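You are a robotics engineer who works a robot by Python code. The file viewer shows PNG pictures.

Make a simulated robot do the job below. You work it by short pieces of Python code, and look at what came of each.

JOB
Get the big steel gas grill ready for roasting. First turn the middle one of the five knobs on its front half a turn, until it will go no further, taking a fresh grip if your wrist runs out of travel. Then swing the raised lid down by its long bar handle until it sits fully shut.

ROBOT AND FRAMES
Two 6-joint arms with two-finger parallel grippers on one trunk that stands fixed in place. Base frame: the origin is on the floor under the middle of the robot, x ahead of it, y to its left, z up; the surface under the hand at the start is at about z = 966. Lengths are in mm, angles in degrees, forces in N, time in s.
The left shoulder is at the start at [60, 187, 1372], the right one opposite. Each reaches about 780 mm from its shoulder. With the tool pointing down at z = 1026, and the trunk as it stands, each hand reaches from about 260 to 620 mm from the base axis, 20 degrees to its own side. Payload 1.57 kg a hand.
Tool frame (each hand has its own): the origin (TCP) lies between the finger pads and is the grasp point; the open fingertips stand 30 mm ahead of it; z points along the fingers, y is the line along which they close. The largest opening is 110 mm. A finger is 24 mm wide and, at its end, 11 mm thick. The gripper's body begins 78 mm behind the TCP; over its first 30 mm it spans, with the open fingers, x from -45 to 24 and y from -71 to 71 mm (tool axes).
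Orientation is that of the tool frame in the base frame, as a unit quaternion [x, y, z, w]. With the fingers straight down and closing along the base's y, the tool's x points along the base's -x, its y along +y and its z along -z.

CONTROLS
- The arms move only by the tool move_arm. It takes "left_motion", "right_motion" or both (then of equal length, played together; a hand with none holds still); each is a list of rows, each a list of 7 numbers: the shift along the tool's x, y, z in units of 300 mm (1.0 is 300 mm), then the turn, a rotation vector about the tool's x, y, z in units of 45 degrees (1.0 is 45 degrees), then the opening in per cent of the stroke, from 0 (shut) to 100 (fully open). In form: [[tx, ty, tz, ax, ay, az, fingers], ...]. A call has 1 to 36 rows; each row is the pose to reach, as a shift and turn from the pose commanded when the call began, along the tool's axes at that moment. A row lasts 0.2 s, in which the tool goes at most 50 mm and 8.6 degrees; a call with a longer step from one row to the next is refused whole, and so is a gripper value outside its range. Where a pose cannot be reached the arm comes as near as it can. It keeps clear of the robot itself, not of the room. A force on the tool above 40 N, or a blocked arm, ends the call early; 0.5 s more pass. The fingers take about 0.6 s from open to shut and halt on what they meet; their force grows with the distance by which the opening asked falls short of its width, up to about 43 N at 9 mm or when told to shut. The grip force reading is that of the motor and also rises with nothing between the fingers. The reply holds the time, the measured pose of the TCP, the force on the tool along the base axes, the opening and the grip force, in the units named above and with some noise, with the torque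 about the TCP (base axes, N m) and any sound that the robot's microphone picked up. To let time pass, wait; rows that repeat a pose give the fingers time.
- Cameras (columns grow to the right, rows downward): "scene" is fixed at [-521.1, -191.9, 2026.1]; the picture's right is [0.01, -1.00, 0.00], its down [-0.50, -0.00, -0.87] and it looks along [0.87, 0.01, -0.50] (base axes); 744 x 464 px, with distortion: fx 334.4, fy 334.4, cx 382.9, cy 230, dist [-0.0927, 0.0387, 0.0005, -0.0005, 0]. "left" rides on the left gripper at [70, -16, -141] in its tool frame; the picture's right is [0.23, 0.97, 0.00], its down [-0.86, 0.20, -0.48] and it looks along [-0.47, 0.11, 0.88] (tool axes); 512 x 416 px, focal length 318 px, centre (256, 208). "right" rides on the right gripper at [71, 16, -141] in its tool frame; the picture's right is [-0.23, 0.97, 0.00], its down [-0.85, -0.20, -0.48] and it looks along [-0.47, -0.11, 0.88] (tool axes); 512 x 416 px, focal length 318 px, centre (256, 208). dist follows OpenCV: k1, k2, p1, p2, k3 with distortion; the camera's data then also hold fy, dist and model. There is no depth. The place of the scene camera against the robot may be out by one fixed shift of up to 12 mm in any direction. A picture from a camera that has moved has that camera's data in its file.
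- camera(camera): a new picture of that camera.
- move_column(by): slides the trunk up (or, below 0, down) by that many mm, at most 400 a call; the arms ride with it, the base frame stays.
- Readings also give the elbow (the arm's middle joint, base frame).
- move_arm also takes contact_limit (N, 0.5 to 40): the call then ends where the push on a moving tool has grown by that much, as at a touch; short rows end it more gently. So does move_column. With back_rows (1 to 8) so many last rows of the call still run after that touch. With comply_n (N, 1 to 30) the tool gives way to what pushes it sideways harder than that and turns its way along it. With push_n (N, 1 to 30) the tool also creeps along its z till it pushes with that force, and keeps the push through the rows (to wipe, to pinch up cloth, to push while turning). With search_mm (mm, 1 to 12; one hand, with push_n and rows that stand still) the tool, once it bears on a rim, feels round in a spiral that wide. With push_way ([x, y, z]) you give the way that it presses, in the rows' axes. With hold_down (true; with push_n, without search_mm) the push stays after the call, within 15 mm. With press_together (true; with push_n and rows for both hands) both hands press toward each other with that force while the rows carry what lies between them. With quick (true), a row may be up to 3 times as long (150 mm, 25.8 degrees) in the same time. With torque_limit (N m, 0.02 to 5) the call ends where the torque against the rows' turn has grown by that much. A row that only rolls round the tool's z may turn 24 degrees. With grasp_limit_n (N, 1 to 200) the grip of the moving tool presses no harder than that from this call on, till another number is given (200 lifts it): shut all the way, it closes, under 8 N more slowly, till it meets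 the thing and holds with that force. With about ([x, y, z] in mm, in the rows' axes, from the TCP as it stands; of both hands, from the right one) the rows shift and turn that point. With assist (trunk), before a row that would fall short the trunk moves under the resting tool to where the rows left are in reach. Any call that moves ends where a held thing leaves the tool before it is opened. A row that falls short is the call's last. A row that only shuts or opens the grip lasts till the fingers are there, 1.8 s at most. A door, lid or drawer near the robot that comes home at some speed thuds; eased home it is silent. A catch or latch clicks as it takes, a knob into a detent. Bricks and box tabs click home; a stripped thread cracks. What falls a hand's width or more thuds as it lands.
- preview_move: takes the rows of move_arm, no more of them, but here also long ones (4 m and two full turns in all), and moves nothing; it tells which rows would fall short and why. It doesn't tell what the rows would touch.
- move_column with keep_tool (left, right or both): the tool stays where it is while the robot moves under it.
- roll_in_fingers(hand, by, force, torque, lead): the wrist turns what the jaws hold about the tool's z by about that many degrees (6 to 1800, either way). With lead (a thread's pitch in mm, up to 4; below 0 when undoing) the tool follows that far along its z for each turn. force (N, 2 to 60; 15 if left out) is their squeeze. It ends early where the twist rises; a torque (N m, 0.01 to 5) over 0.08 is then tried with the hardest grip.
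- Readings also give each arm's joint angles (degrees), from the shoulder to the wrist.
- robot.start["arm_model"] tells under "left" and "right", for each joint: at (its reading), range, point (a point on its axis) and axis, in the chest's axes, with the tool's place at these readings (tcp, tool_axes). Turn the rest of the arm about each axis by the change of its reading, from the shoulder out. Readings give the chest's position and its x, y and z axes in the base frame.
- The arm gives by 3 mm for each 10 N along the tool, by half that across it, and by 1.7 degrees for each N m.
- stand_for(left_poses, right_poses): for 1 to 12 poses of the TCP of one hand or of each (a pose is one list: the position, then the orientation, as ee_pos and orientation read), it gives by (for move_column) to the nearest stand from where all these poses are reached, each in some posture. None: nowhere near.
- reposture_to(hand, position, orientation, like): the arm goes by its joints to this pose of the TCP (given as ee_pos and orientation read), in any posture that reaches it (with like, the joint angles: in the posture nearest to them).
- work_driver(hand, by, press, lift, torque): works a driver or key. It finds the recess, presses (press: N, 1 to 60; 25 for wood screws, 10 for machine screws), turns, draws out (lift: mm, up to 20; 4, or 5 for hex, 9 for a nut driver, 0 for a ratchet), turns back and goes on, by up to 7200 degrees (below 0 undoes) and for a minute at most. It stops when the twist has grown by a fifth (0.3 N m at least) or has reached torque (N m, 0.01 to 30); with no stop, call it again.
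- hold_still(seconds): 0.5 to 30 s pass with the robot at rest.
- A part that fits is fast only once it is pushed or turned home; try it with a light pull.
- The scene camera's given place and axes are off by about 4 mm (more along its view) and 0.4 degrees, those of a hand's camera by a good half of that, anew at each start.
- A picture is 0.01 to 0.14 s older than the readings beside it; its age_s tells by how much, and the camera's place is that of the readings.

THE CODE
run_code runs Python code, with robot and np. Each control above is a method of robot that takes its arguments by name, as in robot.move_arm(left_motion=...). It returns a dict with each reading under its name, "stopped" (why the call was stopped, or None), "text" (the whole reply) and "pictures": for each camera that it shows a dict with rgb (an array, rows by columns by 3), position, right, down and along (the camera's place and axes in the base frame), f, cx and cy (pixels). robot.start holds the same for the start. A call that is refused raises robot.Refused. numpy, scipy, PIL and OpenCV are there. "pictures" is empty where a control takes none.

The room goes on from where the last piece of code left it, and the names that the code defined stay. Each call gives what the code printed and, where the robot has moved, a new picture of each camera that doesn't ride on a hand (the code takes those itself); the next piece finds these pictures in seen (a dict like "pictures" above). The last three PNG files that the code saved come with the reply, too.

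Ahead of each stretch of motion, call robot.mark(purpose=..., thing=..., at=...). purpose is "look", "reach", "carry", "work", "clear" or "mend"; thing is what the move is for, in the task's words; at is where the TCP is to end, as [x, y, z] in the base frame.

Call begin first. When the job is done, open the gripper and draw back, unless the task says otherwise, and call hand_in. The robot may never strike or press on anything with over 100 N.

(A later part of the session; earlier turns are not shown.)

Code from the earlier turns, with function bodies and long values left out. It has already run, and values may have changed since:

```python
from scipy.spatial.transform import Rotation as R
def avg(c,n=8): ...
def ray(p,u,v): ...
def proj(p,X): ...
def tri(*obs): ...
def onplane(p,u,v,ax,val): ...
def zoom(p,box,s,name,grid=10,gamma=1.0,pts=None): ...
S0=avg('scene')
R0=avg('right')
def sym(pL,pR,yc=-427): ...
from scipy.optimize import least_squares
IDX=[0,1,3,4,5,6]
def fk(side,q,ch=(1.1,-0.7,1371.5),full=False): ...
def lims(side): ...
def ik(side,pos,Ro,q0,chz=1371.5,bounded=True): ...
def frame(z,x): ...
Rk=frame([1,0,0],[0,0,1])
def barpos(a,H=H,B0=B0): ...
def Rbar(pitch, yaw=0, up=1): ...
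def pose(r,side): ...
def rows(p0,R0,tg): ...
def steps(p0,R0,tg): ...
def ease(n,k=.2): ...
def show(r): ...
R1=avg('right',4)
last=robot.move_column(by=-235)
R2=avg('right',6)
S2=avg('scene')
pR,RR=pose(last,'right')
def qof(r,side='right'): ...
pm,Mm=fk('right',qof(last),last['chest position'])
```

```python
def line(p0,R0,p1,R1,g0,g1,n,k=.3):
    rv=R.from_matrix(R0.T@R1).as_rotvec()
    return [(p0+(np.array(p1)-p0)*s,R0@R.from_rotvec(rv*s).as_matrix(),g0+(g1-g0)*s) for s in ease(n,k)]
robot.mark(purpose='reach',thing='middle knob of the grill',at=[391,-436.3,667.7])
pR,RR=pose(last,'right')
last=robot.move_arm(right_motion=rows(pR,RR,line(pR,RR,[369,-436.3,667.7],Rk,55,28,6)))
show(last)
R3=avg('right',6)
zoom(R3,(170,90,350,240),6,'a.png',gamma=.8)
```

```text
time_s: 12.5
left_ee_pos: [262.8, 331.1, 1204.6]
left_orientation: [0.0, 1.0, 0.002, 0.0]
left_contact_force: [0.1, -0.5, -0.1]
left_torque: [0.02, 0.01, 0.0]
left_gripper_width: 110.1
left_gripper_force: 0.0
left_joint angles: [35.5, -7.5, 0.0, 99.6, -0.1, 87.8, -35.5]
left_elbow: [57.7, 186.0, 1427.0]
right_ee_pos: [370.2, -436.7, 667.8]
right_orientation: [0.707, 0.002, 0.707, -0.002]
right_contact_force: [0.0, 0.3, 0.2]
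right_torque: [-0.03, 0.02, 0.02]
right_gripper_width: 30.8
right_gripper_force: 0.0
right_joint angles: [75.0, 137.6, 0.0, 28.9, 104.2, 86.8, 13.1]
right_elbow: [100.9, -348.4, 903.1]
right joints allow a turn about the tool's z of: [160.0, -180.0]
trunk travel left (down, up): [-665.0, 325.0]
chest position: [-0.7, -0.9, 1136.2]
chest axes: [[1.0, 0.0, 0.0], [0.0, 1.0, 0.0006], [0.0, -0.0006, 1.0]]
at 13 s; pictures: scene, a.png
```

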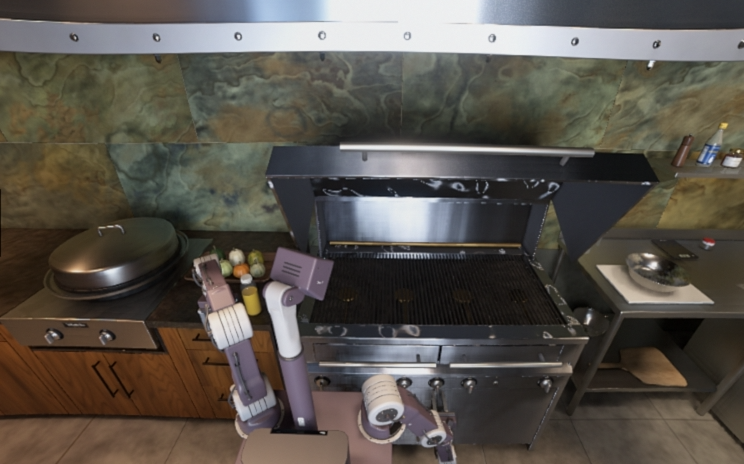

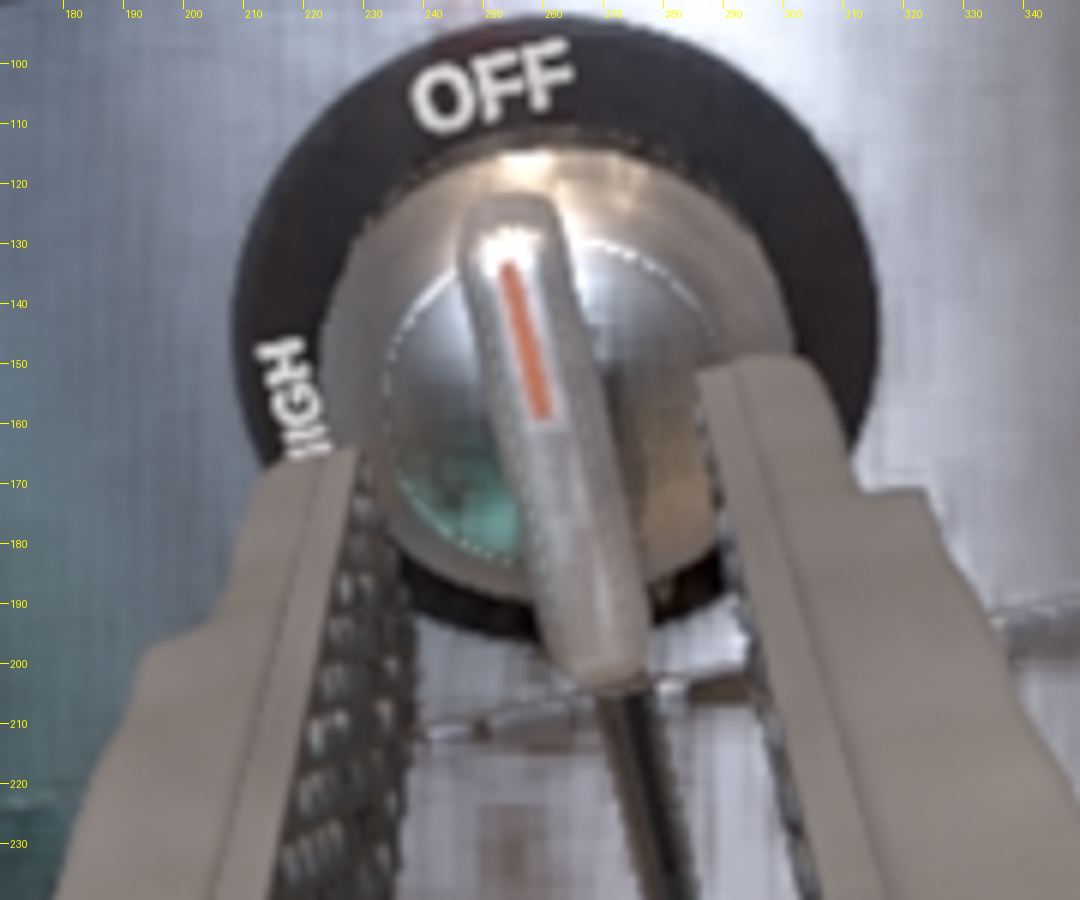

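```python
print('stripe top',tri((R2,268.3,115.6),(R3,254,133)),'end',tri((R2,272,135.8),(R3,260,159.3)))
print('OFF O',tri((R2,257.5,96.7),(R3,243.2,105.8)))
for x in (403,407):
    print(x,onplane(R3,254,133,0,x),onplane(R3,260,159.3,0,x),onplane(R2,268.3,115.6,0,x),onplane(R2,272,135.8,0,x))
for x in (440,444,448):
    ring=[(208,144),(262,92),(316,143),(222,108),(299,106),(255,196)]
    Q=np.array([onplane(R3,u,v,0,x) for u,v in ring])[:,1:]
    s=least_squares(lambda c:np.linalg.norm(Q-c[:2],axis=1)-c[2],[-428,672,38]);print('ring',x,s.x,s.fun)
pR,RR=pose(last,'right')
print('finger corners',onplane(R3,228.5,164.3,0,400),onplane(R3,285.8,151.3,0,400))
```

```text
stripe top (array([ 425. , -439.3,  685.9]), [0.3, 0.3]) end (array([ 423.6, -439.1,  669.1]), [0.0, 0.0])
OFF O (array([ 470.7, -432.7,  695.1]), [0.5, 0.5])
403 [ 403.  -440.8  691.9] [ 403.  -440.6  676.3] [ 403.  -439.8  690.4] [ 403.  -439.3  674.9]
407 [ 407.  -440.5  690.9] [ 407.  -440.3  674.9] [ 407.  -439.7  689.5] [ 407.  -439.3  673.8]
ring 440 [-440.69  670.81   36.76] [-0.15 -0.23  0.16  0.36 -0.09 -0.04]
ring 444 [-440.46  669.55   37.46] [-0.14 -0.26  0.18  0.38 -0.1  -0.06]
ring 448 [-440.15  668.3    38.16] [-0.12 -0.28  0.2   0.39 -0.1  -0.08]
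finger corners [ 400.  -422.8  678.5] [ 400.  -455.9  678.7]
at 13 s; pictures: none, as the robot has not moved
```

```python
pc=np.array([369,-436.3,667.7])
pR,RR=pose(last,'right')
last=robot.move_arm(right_motion=rows(pR,RR,line(pR,RR,[391,-437.5,668.7],Rk,28,24,4)),contact_limit=6)
print(last['stopped'],last['right_ee_pos'],last['right_orientation'],last['right_contact_force'])
if not last['stopped']:
    last=robot.move_arm(right_motion=[[0,0,0,0,0,0,0]],grasp_limit_n=30)
show(last)
R4=avg('right',4)
zoom(R4,(170,90,350,260),5,'a.png',gamma=.8)
```

```text
None [390.3, -437.7, 668.6] [0.706, -0.001, 0.708, 0.0] [0.3, 0.8, 0.0]
time_s: 15.3
left_ee_pos: [262.1, 330.0, 1205.7]
left_orientation: [0.0, 1.0, 0.002, 0.0]
left_contact_force: [0.7, 0.0, 0.0]
left_mean force: [0.04, 0.09, 0.04]
left_torque: [-0.04, -0.03, 0.0]
left_gripper_width: 110.1
left_gripper_force: 0.0
left_joint angles: [35.5, -7.5, 0.0, 99.6, -0.1, 87.8, -35.5]
left_elbow: [57.7, 186.0, 1427.0]
right_ee_pos: [390.7, -437.1, 667.5]
right_orientation: [0.706, 0.0, 0.708, 0.001]
right_contact_force: [-0.3, -1.3, -0.4]
right_mean force: [0.55, -0.86, 0.01]
right_torque: [-0.05, 0.1, 0.08]
right_gripper_width: 10.7
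right_gripper_force: 26.5
right_joint angles: [70.5, 137.9, 0.0, 27.3, 109.0, 85.2, 13.9]
right_elbow: [116.6, -344.9, 907.5]
right joints allow a turn about the tool's z of: [160.0, -180.0]
trunk travel left (down, up): [-665.0, 325.0]
chest position: [1.3, -0.6, 1136.1]
chest axes: [[1.0, -0.0001, -0.0003], [0.0001, 1.0, 0.0012], [0.0003, -0.0012, 1.0]]
at 15 s; pictures: scene, a.png
```

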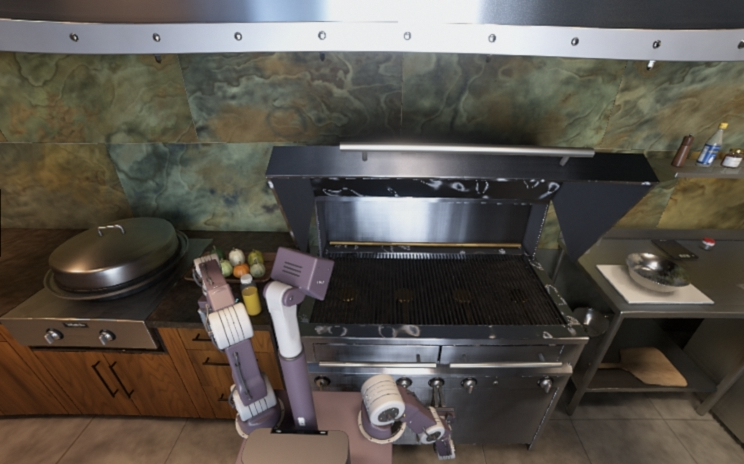

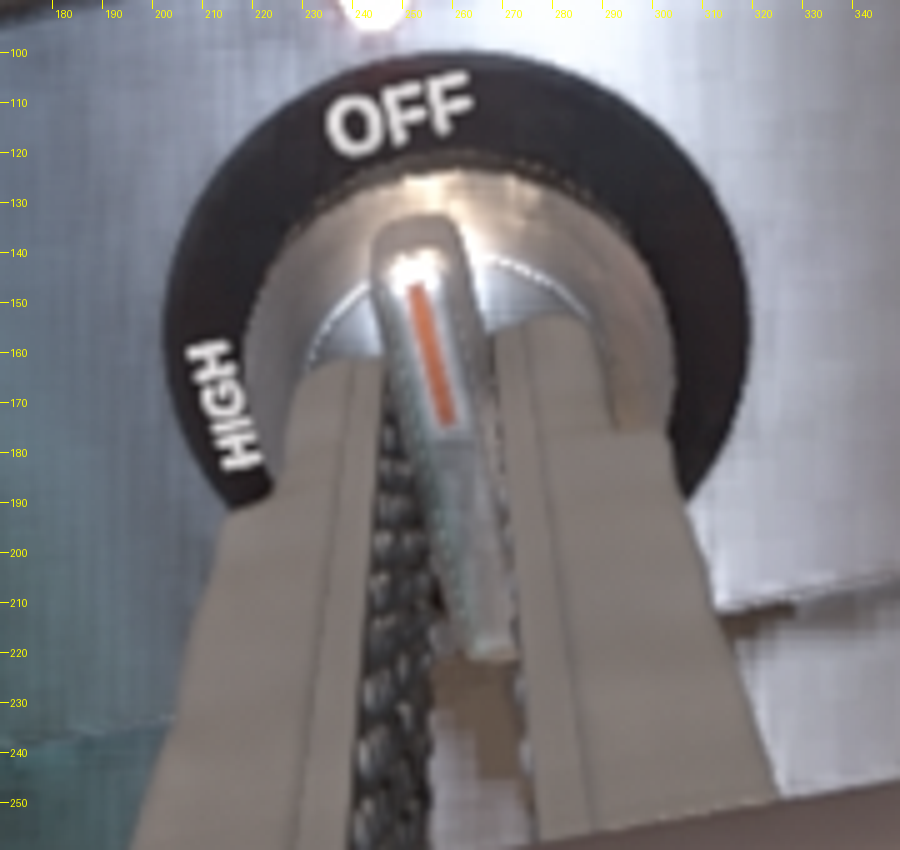

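```python
angs=[4,12,22,34,46,58,70,82,94,106,118,130,141,151,159,166,171,175,178,180.5,182.5,184,185]
rr=[[0,0,0,0,0,-a/45,0] for a in angs]
pv=robot.preview_move(right_motion=rr)['text'];print(pv)
if 'every row' in pv:
    robot.mark(purpose='work',thing='middle knob of the grill',at=[391,-437.5,668.7])
    last=robot.move_arm(right_motion=rr,torque_limit=0.45)
    show(last)
    R5=avg('right',4)
    zoom(R5,(0,0,512,416),2,'a.png',grid=50,gamma=.8)
```

```text
every row is in reach
time_s: 20.1
left_ee_pos: [262.1, 331.8, 1203.8]
left_orientation: [0.0, 1.0, 0.002, 0.0]
left_contact_force: [0.3, 0.2, 0.4]
left_torque: [-0.01, -0.04, 0.03]
left_gripper_width: 110.1
left_gripper_force: 0.0
left_joint angles: [35.4, -7.4, 0.0, 99.6, -0.1, 87.8, -35.5]
left_elbow: [57.7, 186.0, 1427.0]
right_ee_pos: [390.7, -437.1, 667.5]
right_orientation: [0.0, 0.706, -0.001, 0.709]
right_contact_force: [-0.3, 1.2, 2.0]
right_torque: [0.22, -0.03, 0.04]
right_gripper_width: 10.6
right_gripper_force: 25.4
right_joint angles: [70.5, 139.2, 0.0, 24.3, 108.8, 84.8, -164.5]
right_elbow: [112.8, -339.5, 897.7]
right joints allow a turn about the tool's z of: [330.0, -10.0]
trunk travel left (down, up): [-665.0, 325.0]
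chest position: [-0.2, 0.1, 1136.0]
chest axes: [[1.0, 0.0, 0.0001], [0.0, 1.0, 0.0003], [-0.0001, -0.0003, 1.0]]
stopped in row 22 (right hand): the torque grew by the amount asked; the commanded pose is now the measured one
at 20 s; pictures: scene, a.png
```

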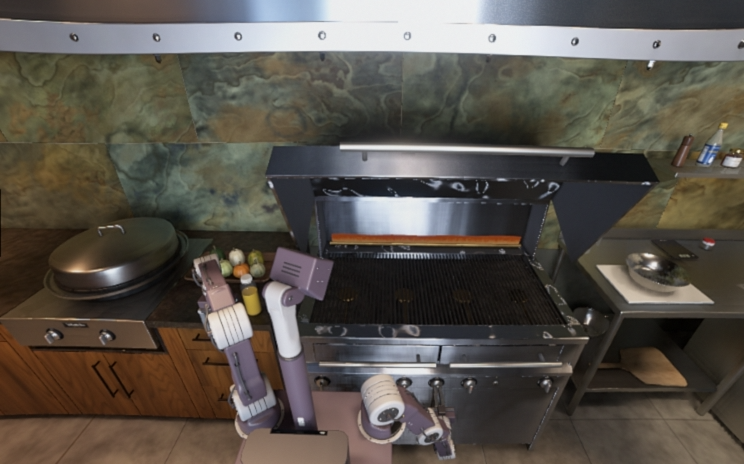

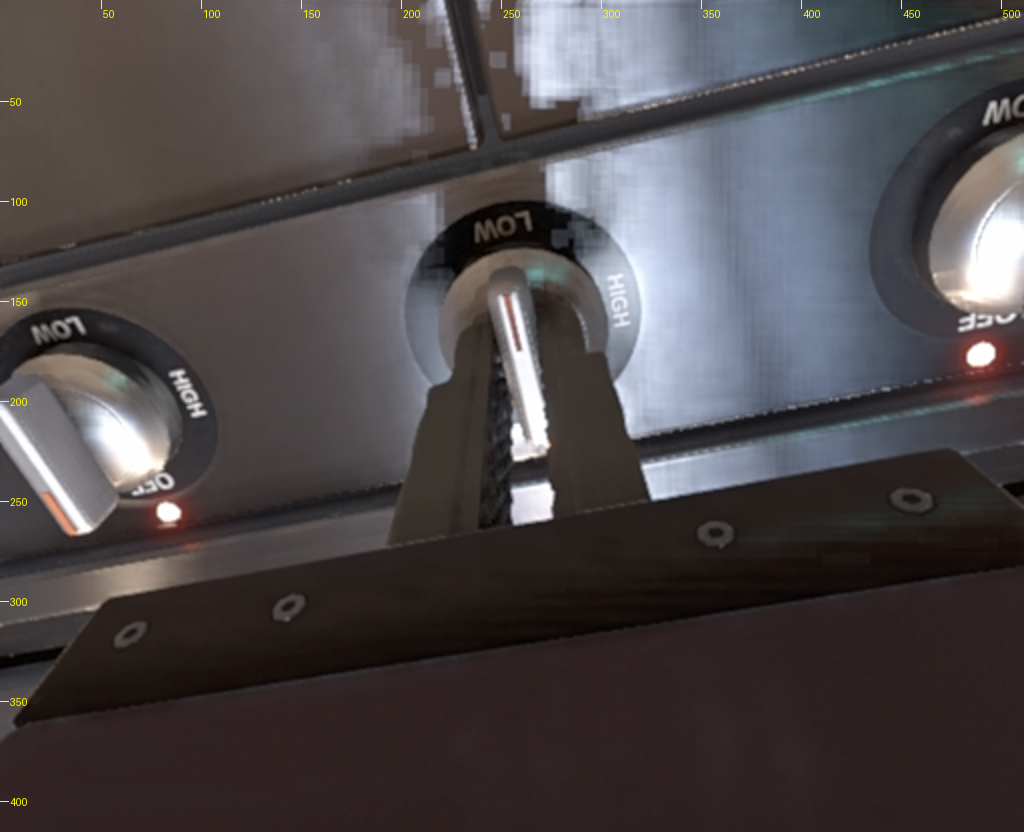

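```python
S3=avg('scene',10)
zoom(S3,(255,130,385,275),8,'a.png',gamma=.6)
zoom(S3,(530,130,675,275),8,'b.png',gamma=.6)
zoom(S0,(295,215,415,290),10,'c.png',gamma=.7,pts=proj(S0,[[490.2+dx,-188.2+dy,1265] for dx in(-12,12) for dy in (-66,-55,55,66)]+[[380.3+dx,105.4+dy,1422] for dx in(-12,12) for dy in (-66,-55)]))
```

```text
at 20 s; pictures: a.png, b.png, c.png
```

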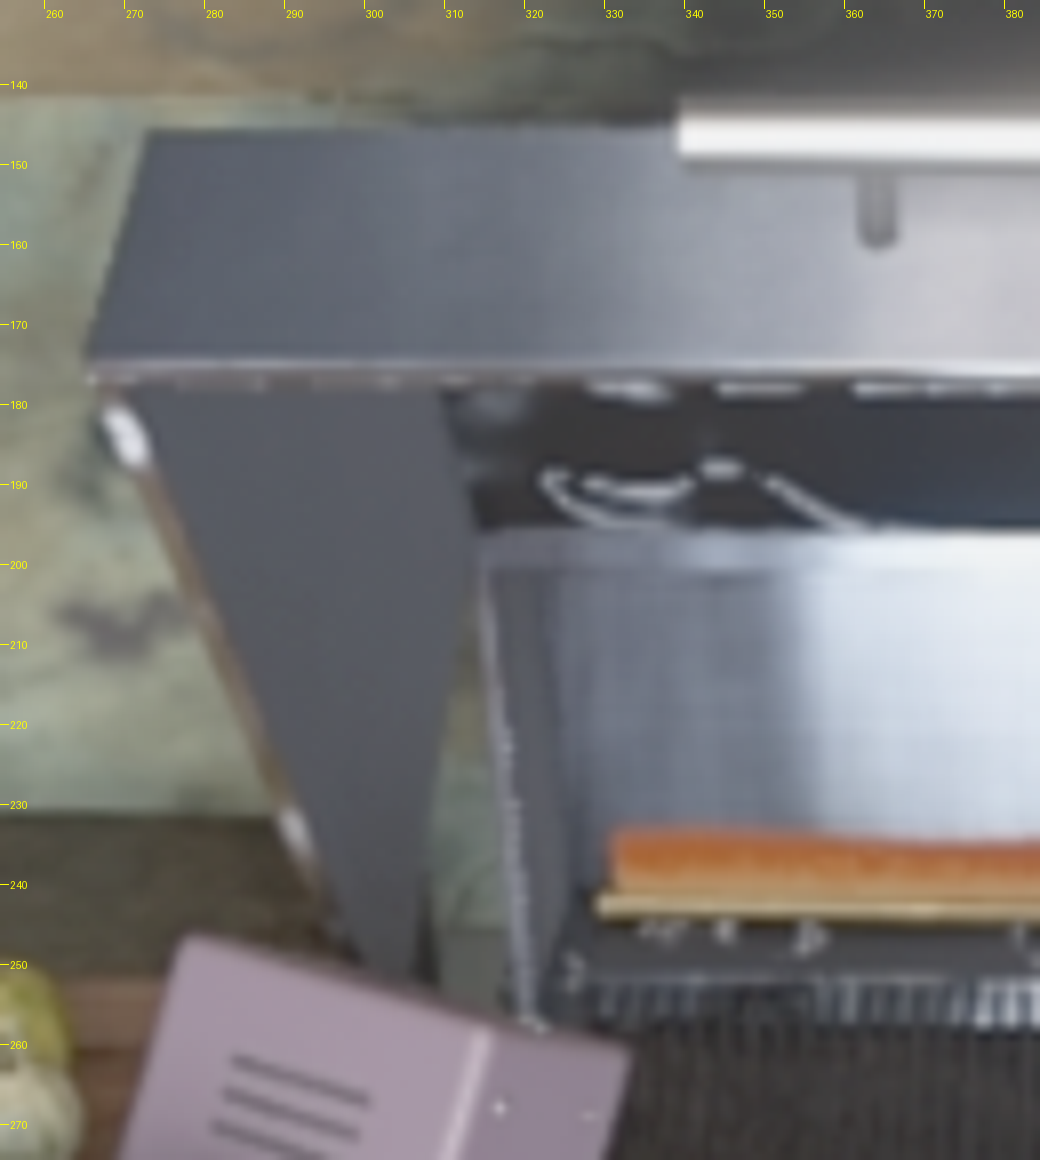

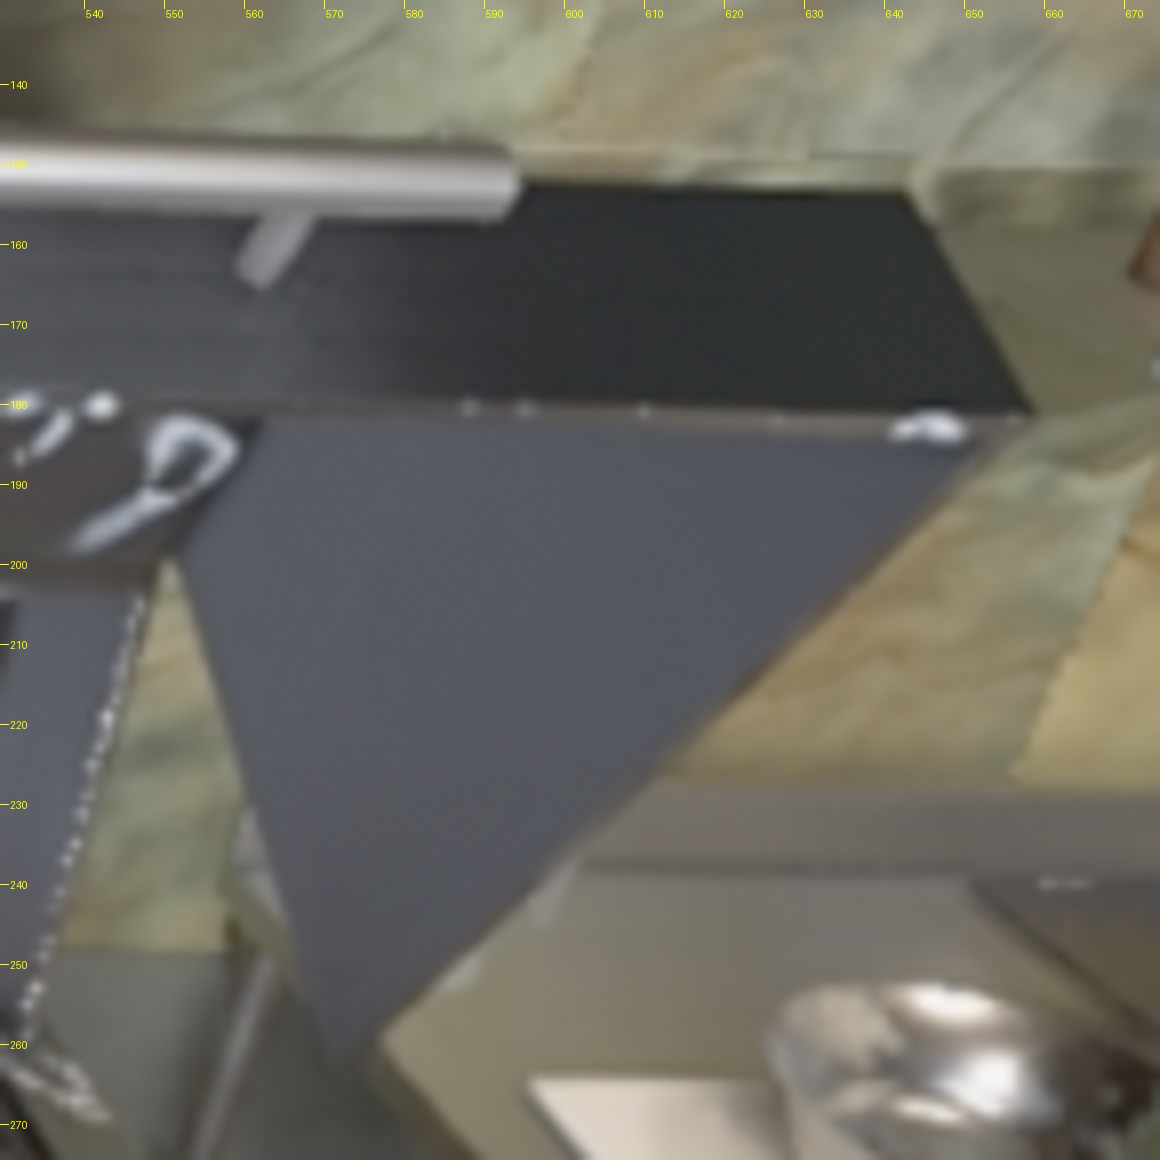

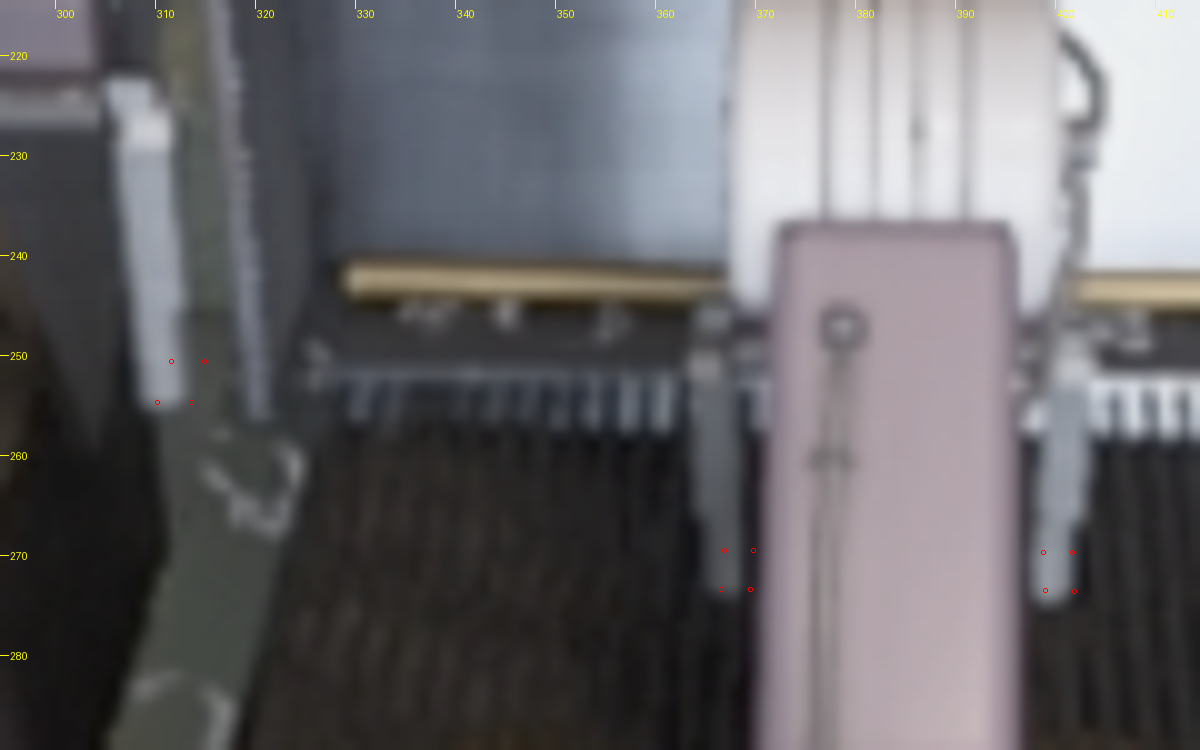

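```python
def cam(c):
    p=dict(S0);Q=R.from_rotvec(np.radians(c[3:6])).as_matrix()
    p['position']=S0['position']+c[:3]
    for k in('right','down','along'):p[k]=Q@S0[k]
    return p
known=[([478.2,-188.2+60.5,1265],(366.7,274.3)),([478.2,-188.2-60.5,1265],(399.4,275)),([368.3,105.4-60.5,1422],(310.7,255.3)),
([446,-437.2,712.8],(436.5,376.7)),([446,-437.2+148,712.8],(403.8,376.7)),([446,-437.2-148,712.8],(469,376.7))]
pairs=dict(bar=((339.3,147.3),(592.8,152.5)),post=((364.2,159),(561.3,163.7)),hinge=((313.8,196),(551.3,199)),
 sidec=((304,260),(572.5,262)),fb=((265,175.3),(659,181.7)),ft=((272.7,145.5),(643,153.8)),backbase=((320,257.5),(532.5,260)),inner=((309,322.5),(566,324)),knob=((321.5,381.5),(545,382)))
names=list(pairs)
x0=np.r_[np.zeros(6),-437,np.concatenate([(lambda X:[X[0],X[2],-427-X[1]])(sym(*pairs[n])[0]) for n in names])]
def res(x):
    p=cam(x[:6]);r=[x[:3]/7,x[3:6]/.3,[(x[6]+437.2)/1.]]
    for X,uv in known:r.append((proj(p,X)[0]-uv)/.5)
    G={}
    for i,n in enumerate(names):
        a,z,w=x[7+3*i:10+3*i];G[n]=(a,z,w)
        r.append((proj(p,[a,x[6]+w,z])[0]-pairs[n][0])/.5);r.append((proj(p,[a,x[6]-w,z])[0]-pairs[n][1])/.5)
    r.append([(G['fb'][2]-G['ft'][2])/.5,(G['fb'][2]-G['hinge'][2]-15)/6,(G['fb'][2]-G['sidec'][2]-8)/6,(G['knob'][0]-446)/2,(G['inner'][1]-966)/5,(G['backbase'][1]-966)/5])
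    return np.concatenate(r)
s=least_squares(res,x0);print(s.x[:7],s.cost)
for i,n in enumerate(names):print(n,s.x[7+3*i:10+3*i])
SC=cam(s.x[:6])
print('gr corner',onplane(SC,588,337.5,2,966))
Sd=dict(SC);Sd['position']=SC['position']+[0,0,235.4]
print('head corner',tri((SC,324,143),(Sd,333.5,261)))
```

```text
[   0.98    4.44   -0.25   -0.59   -0.18   -0.12 -436.23] 8.159944278279651
bar [ 442.69 1754.24  380.01]
post [ 476.88 1707.04  309.77]
hinge [ 981.17 1359.02  590.72]
sidec [ 664.28 1198.1   590.65]
fb [ 413.65 1677.22  603.12]
ft [ 520.35 1735.55  603.14]
backbase [1018.19  966.24  599.84]
inner [523.18 965.48 564.48]
knob [446.94 664.41 522.44]
gr corner [  443.1 -1060.    966. ]
head corner (array([  23. ,  -89.2, 1879.4]), [0.6, 0.6])
at 20 s; pictures: none, as the robot has not moved
```

```python
np.set_printoptions(suppress=True,precision=1,linewidth=170)
H=np.array([1028,1370.]);B0=np.array([444,1754.])
def tcp_at(a,yb,pitch,H,B0,off=10):
    b=barpos(a,H,B0);M=Rbar(pitch,0,1)
    return np.array([b[0],yb,b[1]])-M[:,2]*off,M
for yb in (-380,-420,-460):
  for dz in (50,25,0):
    for p0,p1 in ((28,-34),(22,-40),(22,-25),(15,-25)):
        q=np.array([60,30,60,90,90,0.]);es=[];Q=[]
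        for a in np.linspace(0,63,8):
            p,M=tcp_at(a,yb,p0+(p1-p0)*a/63,H,B0);q,e=ik('right',p,M,q,1371.5+dz);es.append(round(e));Q.append(q)
        Q=np.array(Q)
        print(yb,dz,p0,p1,es,Q[0],Q[-1],'maxj3',Q[:,2].max().round(),'maxj5',Q[:,4].max().round(),'minj2',Q[:,1].min().round())
```

```text
-380 50 28 -34 [0, 0, 0, 15, 0, 0, 16, 33] [49.9  6.1 49.4 43.6 78.4 50. ] [ 53.1 149.5  14.3 134.5 106.1 -75.6] maxj3 147.0 maxj5 115.0 minj2 -14.0
-380 50 22 -40 [0, 0, 0, 16, 0, 3, 34, 49] [51.9  0.  63.8 51.1 69.7 41.1] [ 51.1 149.9  14.3 138.  108.5 -75.5] maxj3 147.0 maxj5 115.0 minj2 -15.0
-380 50 22 -25 [0, 0, 0, 15, 0, 0, 0, 9] [51.9  0.  63.8 51.1 69.7 41.1] [ 55.9 148.7  14.3 129.3 102.6 -75.4] maxj3 147.0 maxj5 114.0 minj2 -15.0
-380 50 15 -25 [0, 0, 0, 16, 0, 0, 0, 9] [53.8 -4.7 76.6 61.4 62.5 30.2] [ 55.9 148.7  14.3 129.3 102.6 -75.4] maxj3 147.0 maxj5 115.0 minj2 -16.0
-380 25 28 -34 [0, 0, 0, 11, 3, 0, 18, 18] [49.9 15.4 26.7 42.5 88.2 59.1] [ 52.6 148.3  14.3 135.  108.4 -74.9] maxj3 147.0 maxj5 115.0 minj2 -15.0
-380 25 22 -40 [0, 0, 0, 15, 0, 3, 36, 34] [51.9  4.5 51.1 49.1 75.  47.7] [ 50.5 148.7  14.3 138.7 110.7 -74.8] maxj3 147.0 maxj5 115.0 minj2 -15.0
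-380 25 22 -25 [0, 0, 0, 11, 6, 0, 0, 0] [51.9  4.5 51.1 49.1 75.  47.7] [ 55.6 138.4  33.7 127.1 110.3 -83. ] maxj3 147.0 maxj5 115.0 minj2 -15.0
-380 25 15 -25 [0, 0, 0, 14, 3, 0, 2, 0] [53.8 -1.8 67.  58.6 65.9 36.6] [ 55.6 138.4  33.7 127.1 110.3 -83. ] maxj3 147.0 maxj5 115.0 minj2 -15.0
-380 0 28 -34 [12, 0, 0, 6, 9, 0, 19, 4] [50.2 19.9 14.2 43.1 91.5 64.4] [ 52.  146.9  14.3 135.5 110.4 -74.1] maxj3 147.0 maxj5 115.0 minj2 -17.0
-380 0 22 -40 [0, 0, 0, 11, 3, 3, 37, 19] [51.9 12.8 30.7 47.3 83.1 56.9] [ 49.8 147.3  14.3 139.3 112.7 -74.1] maxj3 147.0 maxj5 115.0 minj2 -15.0
-380 0 22 -25 [0, 0, 0, 5, 11, 0, 0, 2] [51.9 12.8 30.7 47.3 83.1 56.9] [ 55.9 128.4  52.  123.7 115.  -90.5] maxj3 147.0 maxj5 115.0 minj2 -16.0
-380 0 15 -25 [0, 0, 0, 9, 9, 0, 3, 2] [53.8  2.2 55.3 56.  70.  43.6] [ 55.9 128.4  52.  123.7 115.  -90.5] maxj3 147.0 maxj5 115.0 minj2 -15.0
-420 50 28 -34 [0, 0, 0, 0, 0, 0, 8, 42] [55.1 15.7 35.2 46.7 84.6 50.3] [ 58.3 146.7  14.3 131.1 103.5 -72.2] maxj3 143.0 maxj5 115.0 minj2 -7.0
-420 50 22 -40 [0, 0, 0, 0, 0, 0, 26, 57] [57.1  7.6 54.3 53.8 74.5 39.8] [ 56.4 147.3  14.3 134.8 105.8 -72.1] maxj3 144.0 maxj5 115.0 minj2 -8.0
-420 50 22 -25 [0, 0, 0, 0, 0, 0, 0, 19] [57.1  7.6 54.3 53.8 74.5 39.8] [ 60.9 145.6  14.3 125.7  99.9 -71.8] maxj3 143.0 maxj5 111.0 minj2 -8.0
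-420 50 15 -25 [0, 0, 0, 0, 0, 0, 0, 19] [58.8  2.3 68.8 63.7 67.1 28.6] [ 60.9 145.6  14.3 125.7  99.9 -71.8] maxj3 144.0 maxj5 112.0 minj2 -8.0
-420 25 28 -34 [8, 0, 0, 0, 0, 0, 10, 28] [55.3 24.  14.2 46.8 91.6 59.3] [ 57.9 145.5  14.3 131.5 105.7 -71.3] maxj3 142.0 maxj5 115.0 minj2 -7.0
-420 25 22 -40 [0, 0, 0, 0, 0, 0, 29, 43] [57.  13.8 37.9 52.  80.7 48.2] [ 55.9 146.1  14.3 135.4 108.  -71.3] maxj3 143.0 maxj5 115.0 minj2 -7.0
-420 25 22 -25 [0, 0, 0, 0, 0, 0, 0, 5] [57.  13.8 37.9 52.  80.7 48.2] [ 60.6 144.3  14.3 125.9 102.2 -70.9] maxj3 142.0 maxj5 112.0 minj2 -7.0
-420 25 15 -25 [0, 0, 0, 0, 0, 0, 0, 5] [58.8  5.6 58.1 61.2 70.5 35.6] [ 60.6 144.3  14.3 125.9 102.2 -70.9] maxj3 143.0 maxj5 113.0 minj2 -8.0
-420 0 28 -34 [22, 0, 0, 0, 0, 0, 12, 14] [55.5 22.7 14.2 47.3 89.6 60.3] [ 57.4 144.1  14.3 132.  107.7 -70.4] maxj3 141.0 maxj5 115.0 minj2 -9.0
-420 0 22 -40 [6, 0, 0, 0, 0, 0, 31, 29] [57.1 23.5 14.2 51.2 88.  59.1] [ 55.4 144.7  14.3 136.  110.  -70.5] maxj3 142.0 maxj5 115.0 minj2 -7.0
-420 0 22 -25 [6, 0, 0, 0, 0, 0, 0, 0] [57.1 23.5 14.2 51.2 88.  59.1] [ 60.5 130.8  40.2 122.7 110.3 -81.7] maxj3 142.0 maxj5 112.0 minj2 -8.0
-420 0 15 -25 [0, 0, 0, 0, 0, 0, 0, 0] [58.8 10.8 43.8 58.7 75.1 43.9] [ 60.5 130.8  40.2 122.7 110.3 -81.7] maxj3 142.0 maxj5 113.0 minj2 -7.0
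-460 50 28 -34 [6, 0, 0, 0, 0, 0, 0, 53] [59.4 28.4 14.2 49.6 91.  54.3] [ 62.4 143.9  14.3 128.8 100.5 -68.8] maxj3 134.0 maxj5 114.0 minj2 1.0
-460 50 22 -40 [0, 0, 0, 0, 0, 0, 13, 67] [61.1 17.6 39.6 55.4 80.  41.7] [ 60.6 144.7  14.3 132.7 102.9 -68.7] maxj3 134.0 maxj5 115.0 minj2 -0.0
-460 50 22 -25 [0, 0, 0, 0, 0, 0, 0, 30] [61.1 17.6 39.6 55.4 80.  41.7] [ 64.7 142.6  14.3 123.2  97.  -68.4] maxj3 134.0 maxj5 109.0 minj2 -0.0
-460 50 15 -25 [0, 0, 0, 0, 0, 0, 0, 30] [62.7 10.4 58.3 64.8 71.4 29.2] [ 64.7 142.6  14.3 123.2  97.  -68.4] maxj3 134.0 maxj5 110.0 minj2 -0.0
-460 25 28 -34 [19, 0, 0, 0, 0, 0, 2, 39] [59.6 26.9 14.2 50.1 89.2 55.4] [ 62.1 142.6  14.3 129.1 102.7 -67.9] maxj3 133.0 maxj5 115.0 minj2 1.0
-460 25 22 -40 [5, 0, 0, 0, 0, 0, 20, 54] [61.1 27.9 14.2 54.4 87.7 54. ] [ 60.2 143.4  14.3 133.1 105.  -67.9] maxj3 134.0 maxj5 115.0 minj2 0.0
-460 25 22 -25 [5, 0, 0, 0, 0, 0, 0, 17] [61.1 27.9 14.2 54.4 87.7 54. ] [ 64.5 141.2  14.3 123.3  99.2 -67.3] maxj3 133.0 maxj5 109.0 minj2 1.0
-460 25 15 -25 [0, 0, 0, 0, 0, 0, 0, 17] [62.7 14.9 45.  62.5 75.3 37.4] [ 64.5 141.2  14.3 123.3  99.2 -67.3] maxj3 133.0 maxj5 110.0 minj2 -0.0
-460 0 28 -34 [33, 0, 0, 0, 0, 0, 4, 25] [59.7 25.5 14.2 50.6 87.3 56.4] [ 61.7 141.2  14.3 129.5 104.7 -66.9] maxj3 132.0 maxj5 115.0 minj2 -1.0
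-460 0 22 -40 [18, 0, 0, 0, 0, 0, 23, 40] [61.1 26.5 14.2 54.7 85.7 55.2] [ 59.8 142.   14.3 133.7 106.9 -67. ] maxj3 133.0 maxj5 115.0 minj2 1.0
-460 0 22 -25 [18, 0, 0, 0, 0, 0, 0, 3] [61.1 26.5 14.2 54.7 85.7 55.2] [ 64.3 139.8  14.3 123.5 101.2 -66.2] maxj3 133.0 maxj5 110.0 minj2 -0.0
-460 0 15 -25 [1, 0, 0, 0, 0, 0, 0, 3] [62.7 27.8 14.2 59.6 83.9 53.3] [ 64.3 139.8  14.3 123.5 101.2 -66.2] maxj3 132.0 maxj5 111.0 minj2 0.0
at 20 s; pictures: none, as the robot has not moved
```

```python
for p0,p1,dz in ((8,-15,-15),(10,-18,-10),(5,-15,-20)):
    q=np.array([60,30,60,90,90,0.]);Q=[];es=[]
    for a in np.linspace(0,64,12):
        p,M=tcp_at(a,-425,p0+(p1-p0)*a/64,H,B0);q,e=ik('right',p,M,q,1371.5+dz);Q.append(q);es.append(round(e))
    Q=np.array(Q);print(p0,p1,dz,max(es),Q[0],Q[-1],Q.min(0),Q.max(0))
robot.mark(purpose='clear',thing='middle knob of the grill',at=[345,-437,668])
rr=[[0,0,0,0,0,0,20],[0,0,0,0,0,0,30]]+[[0,0,-d/300,0,0,0,g] for d,g in ((5,36),(18,42),(34,48),(45,50))]
last=robot.move_arm(right_motion=rr)
show(last)
R6=avg('right',4)
zoom(R6,(0,0,512,416),2,'a.png',grid=50,gamma=.8)
```

```text
8 -15 -15 0 [60.4  7.6 52.8 67.1 69.2 36. ] [ 62.7 116.4  65.4 116.9 105.7 -91.6] [  60.4   -8.    52.8   67.1   69.2 -107.4] [ 85.7 116.4 142.2 116.9 106.9  36. ]
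10 -18 -10 0 [60.2  8.6 50.4 64.8 70.8 38.1] [ 62.  121.2  56.9 118.6 107.  -88.3] [  60.2   -8.    50.4   64.8   69.5 -107.4] [ 85.7 121.2 142.  118.6 109.1  38.1]
5 -15 -20 0 [60.7  6.  57.2 71.  66.7 32.1] [ 62.7 115.1  67.4 116.7 106.1 -92.3] [  60.7   -8.1   57.2   71.    66.7 -107.4] [ 85.6 115.1 142.2 116.7 107.2  32.1]
time_s: 22.5
left_ee_pos: [262.0, 331.5, 1203.9]
left_orientation: [0.0, 1.0, 0.002, 0.0]
left_contact_force: [0.2, 1.3, -0.5]
left_torque: [-0.02, -0.01, 0.0]
left_gripper_width: 110.1
left_gripper_force: 0.0
left_joint angles: [35.5, -7.4, 0.0, 99.6, -0.1, 87.8, -35.5]
left_elbow: [57.7, 186.0, 1427.0]
right_ee_pos: [346.9, -436.0, 667.2]
right_orientation: [0.0, 0.706, -0.001, 0.708]
right_contact_force: [0.4, 0.4, 0.2]
right_torque: [-0.02, 0.02, 0.0]
right_gripper_width: 55.1
right_gripper_force: 0.0
right_joint angles: [80.0, 135.6, 0.0, 34.4, 100.0, 88.4, -170.3]
right_elbow: [91.6, -361.0, 907.4]
right joints allow a turn about the tool's z of: [340.0, 0.0]
trunk travel left (down, up): [-665.0, 325.0]
chest position: [-0.2, -0.2, 1136.0]
chest axes: [[1.0, 0.0, 0.0001], [0.0, 1.0, 0.0006], [-0.0001, -0.0006, 1.0]]
at 22 s; pictures: scene, a.png
```

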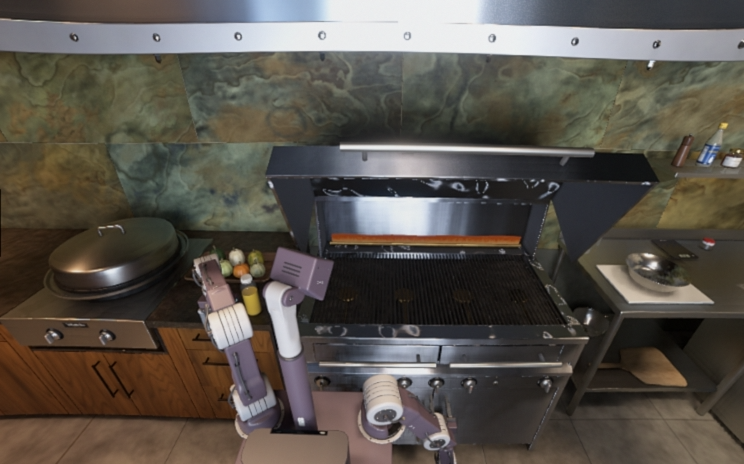

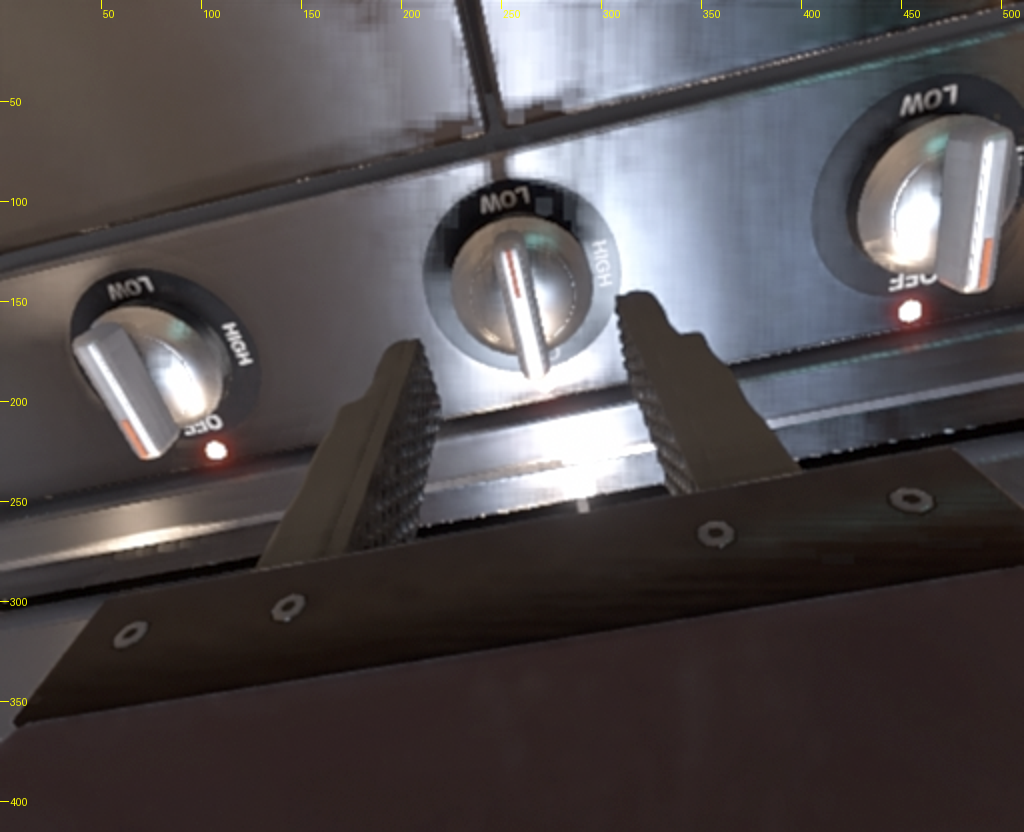

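```python
pR,RR=pose(last,'right')
Rg=Rbar(8,0,1)
pe=np.array([328,-425,1771-220.])
N=26;tg=[]
rv=R.from_matrix(RR.T@Rg).as_rotvec();print(np.degrees(rv))
def sm(t):t=np.clip(t,0,1);return t*t*(3-2*t)
ss=ease(N,.2)
for i,s in enumerate(ss):
    t=(i+1)/N
    z=pR[2]+(pe[2]-pR[2])*s
    x=pR[0]+(315-pR[0])*sm(t/.22)+(pe[0]-315)*sm((t-.6)/.4)
    y=pR[1]+(pe[1]-pR[1])*s-35*np.sin(np.pi*s)**2
    roll=R.from_rotvec([0,0,np.pi/2*sm(t/.68)]).as_matrix()
    M1=RR@roll
    Mf=RR@R.from_rotvec([0,0,np.pi/2]).as_matrix()
    corr=R.from_matrix(Rg@Mf.T).as_rotvec()
    M=R.from_rotvec(corr*sm((t-.5)/.5)).as_matrix()@M1
    tg.append((np.array([x,y,z]),M,50))
print(steps(pR,RR,tg).max(0))
q=qof(last)
for p,M,g in tg:
    q,e=ik('right',p,M,q,1136);print(p,q,round(e))
rr=rows(pR,RR,tg)
print(robot.preview_move(right_motion=rr)['text'])
```

```text
[ 6.3  6.5 89.9]
[42.9  7.6]
[ 344.3 -436.   671.3] [  80.5  133.7   38.4   99.5   88.8 -171.4] 0
[ 337.9 -435.9  683.5] [  82.   129.7   45.6   97.8   89.8 -172. ] 2
[ 329.8 -436.1  704. ] [  83.9  123.8   55.7   95.5   90.7 -172. ] 5
[ 321.9 -437.   732.5] [  85.7  116.    68.5   93.5   90.9 -172. ] 5
[ 316.4 -439.1  769.3] [  86.9  107.    82.8   92.7   90.7 -172. ] 2
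[ 315.  -442.7  811.8] [  87.3   98.    94.9   92.7   90.7 -168.9] 0
[ 315.  -447.   854.3] [  87.3   89.5  104.2   92.7   90.7 -162.6] 0
[ 315.  -451.7  896.7] [  87.3   80.9  112.    92.7   90.7 -154.4] 0
[ 315.  -456.3  939.2] [  87.4   72.3  118.5   92.7   90.6 -144.5] 0
[ 315.  -460.4  981.7] [  87.4   63.4  123.7   92.7   90.4 -133.4] 0
[ 315.  -463.5 1024.2] [  87.4   54.3  127.8   92.7   90.2 -121. ] 0
[ 315.  -465.2 1066.6] [  87.4   45.2  130.8   92.7   89.9 -107.9] 0
[ 315.  -465.5 1109.1] [ 87.4  36.  132.5  92.6  89.6 -94.2] 0
[ 315.  -464.2 1151.6] [ 87.4  26.9 133.1  92.5  89.  -80.2] 0
[ 315.  -461.3 1194. ] [ 87.3  18.1 132.3  92.2  88.3 -66.1] 0
[ 315.1 -457.2 1236.5] [ 87.3  10.  130.1  91.5  87.4 -52.5] 0
[ 315.6 -452.1 1279. ] [ 87.1   3.2 126.3  90.6  86.6 -39.8] 0
[ 316.8 -446.4 1321.5] [ 86.7  -2.2 120.9  89.3  85.8 -28.6] 0
[ 318.3 -440.7 1363.9] [ 86.2  -5.9 113.8  87.8  85.3 -17.7] 0
[ 320.  -435.3 1406.4] [ 85.7  -7.7 105.1  86.1  85.1  -7.1] 0
[ 321.9 -430.7 1448.9] [85.1 -7.7 94.6 84.3 85.4  3.6] 0
[ 323.7 -427.7 1485.7] [84.5 -6.  83.4 82.7 86.  13.2] 0
[ 325.4 -426.1 1514.2] [84.  -3.4 72.8 81.3 86.8 21.2] 0
[ 326.7 -425.3 1534.7] [83.5 -0.6 63.7 80.3 87.7 27.6] 0
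[ 327.7 -425.1 1546.9] [83.2  1.7 57.1 79.7 88.4 31.9] 0
[ 328. -425. 1551.] [83.1  2.5 54.6 79.5 88.7 33.5] 0
right hand would fall short: row 3, 4, 5 (row 3: joint 6 at its end (1 is at the shoulder); short by 21.0 mm and 3.0 degrees; another posture of the arm reaches the last pose; with assist the robot looks for a place from which the rows are in reach)
at 22 s; pictures: scene
```

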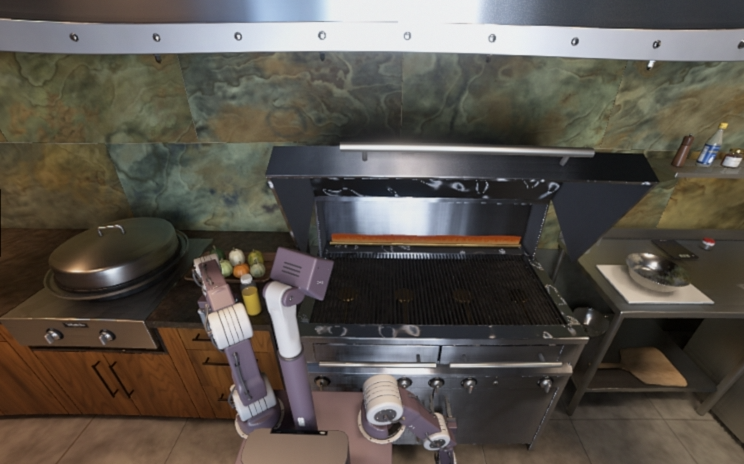

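```python
tg=[]
rollprof=np.r_[np.cumsum([3,6,7,7.5,7.5,7.5,7.5,7.5,7,6.5,6,5.5,4.5,3.5,2.5,1]),90*np.ones(N-16)]
for i,s in enumerate(ss):
    t=(i+1)/N
    z=pR[2]+(pe[2]-pR[2])*s
    x=pR[0]+(315-pR[0])*sm(t/.22)+(pe[0]-315)*sm((t-.6)/.4)
    y=pR[1]+(pe[1]-pR[1])*s-35*np.sin(np.pi*s)**2
    M1=RR@R.from_rotvec([0,0,np.radians(rollprof[i])]).as_matrix()
    M=R.from_rotvec(corr*sm((t-.5)/.5)).as_matrix()@M1
    tg.append((np.array([x,y,z]),M,50))
print(rollprof[15],steps(pR,RR,tg).max(0))
rr=rows(pR,RR,tg)
pv=robot.preview_move(right_motion=rr)['text'];print(pv)
if 'every row' in pv:
    robot.mark(purpose='reach',thing='long bar handle of the lid',at=[434,-425,1755])
    last=robot.move_arm(right_motion=rr)
    show(last)
    R7=avg('right',4)
    zoom(R7,(0,0,512,416),2,'a.png',grid=50,gamma=.7)
```

```text
90.0 [42.9  7.5]
every row is in reach
time_s: 27.9
left_ee_pos: [261.9, 331.8, 1203.8]
left_orientation: [0.0, 1.0, 0.002, 0.0]
left_contact_force: [-0.8, 0.2, -0.1]
left_torque: [-0.01, -0.02, 0.01]
left_gripper_width: 110.1
left_gripper_force: 0.0
left_joint angles: [35.5, -7.4, 0.0, 99.6, 0.0, 87.8, -35.5]
left_elbow: [57.7, 186.0, 1427.0]
right_ee_pos: [328.0, -423.5, 1552.7]
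right_orientation: [0.535, 0.534, 0.464, 0.462]
right_contact_force: [0.3, 0.1, -0.8]
right_torque: [0.05, -0.04, 0.02]
right_gripper_width: 55.1
right_gripper_force: 0.0
right_joint angles: [83.5, 2.4, 0.0, 54.2, 79.6, 89.2, 34.0]
right_elbow: [63.5, -232.7, 1421.3]
right joints allow a turn about the tool's z of: [140.0, -200.0]
trunk travel left (down, up): [-665.0, 325.0]
chest position: [-0.3, 0.1, 1136.0]
chest axes: [[1.0, 0.0, 0.0002], [0.0, 1.0, 0.0004], [-0.0002, -0.0004, 1.0]]
at 28 s; pictures: scene, a.png
```

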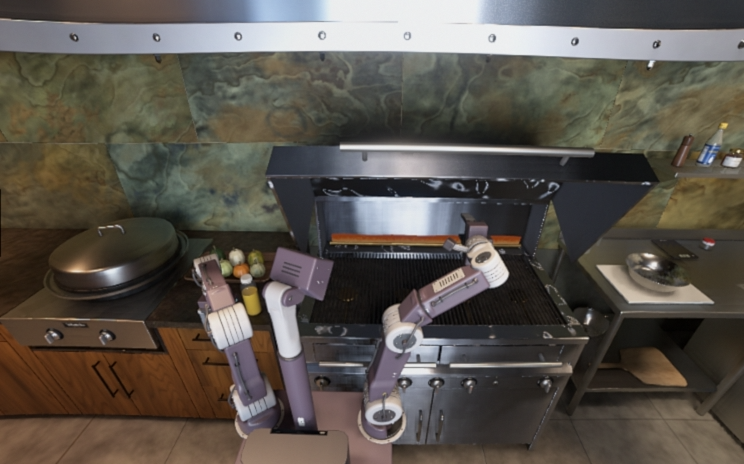

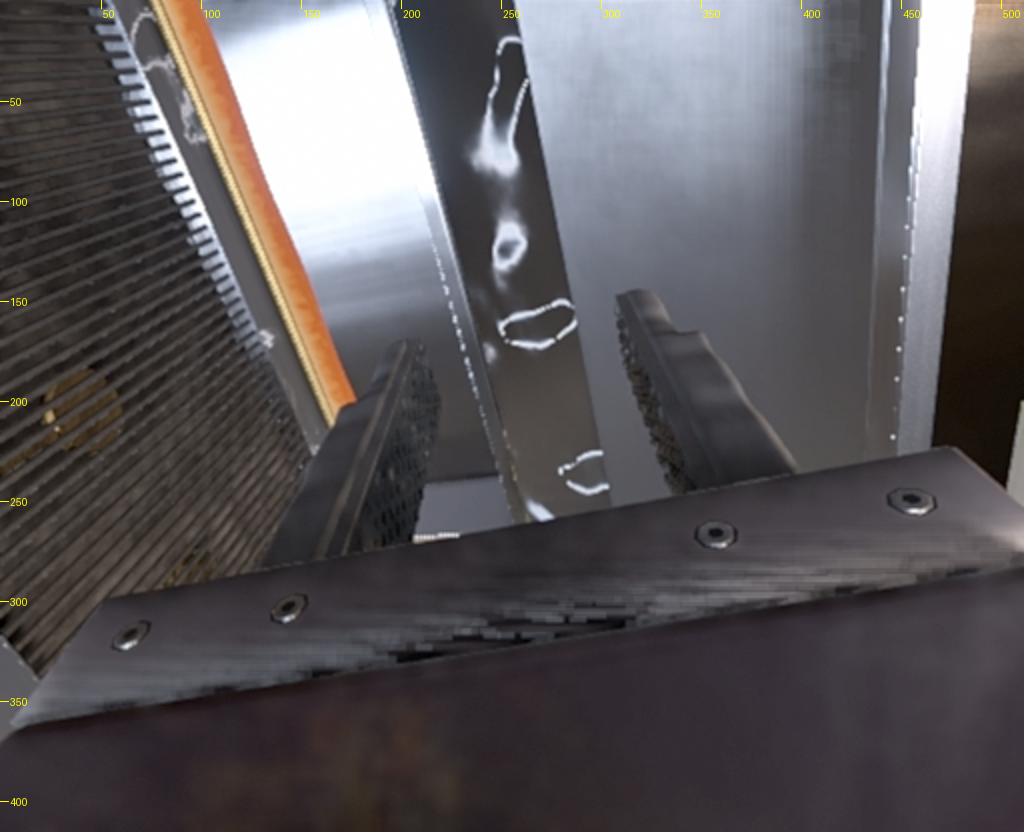

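```python
def ray2(p,u,v):
    o,d=ray(p,u,v);d=d[[0,2]];return o[[0,2]],d/np.linalg.norm(d)
def tri2(*obs):
    A=np.zeros((2,2));b=np.zeros(2);rs=[]
    for p,u,v in obs:
        o,d=ray2(p,u,v);M=np.eye(2)-np.outer(d,d);A+=M;b+=M@o;rs.append((o,M))
    X=np.linalg.solve(A,b);return X,[round(float(np.linalg.norm(M@(X-o))),1) for o,M in rs]
print('front edge',tri2((R7,485,5),(SC,462,176.5)),tri2((R7,465.5,215),(SC,560,179)))
zoom(R7,(170,0,290,140),7,'a.png',gamma=.8)
zoom(R7,(410,0,512,140),7,'b.png',gamma=.8)
zoom(S3,(430,135,530,215),10,'c.png',gamma=.7)
```

```text
front edge (array([ 408.5, 1681.2]), [0.0, 0.0]) (array([ 407.6, 1680.8]), [0.0, 0.0])
at 28 s; pictures: a.png, b.png, c.png
```

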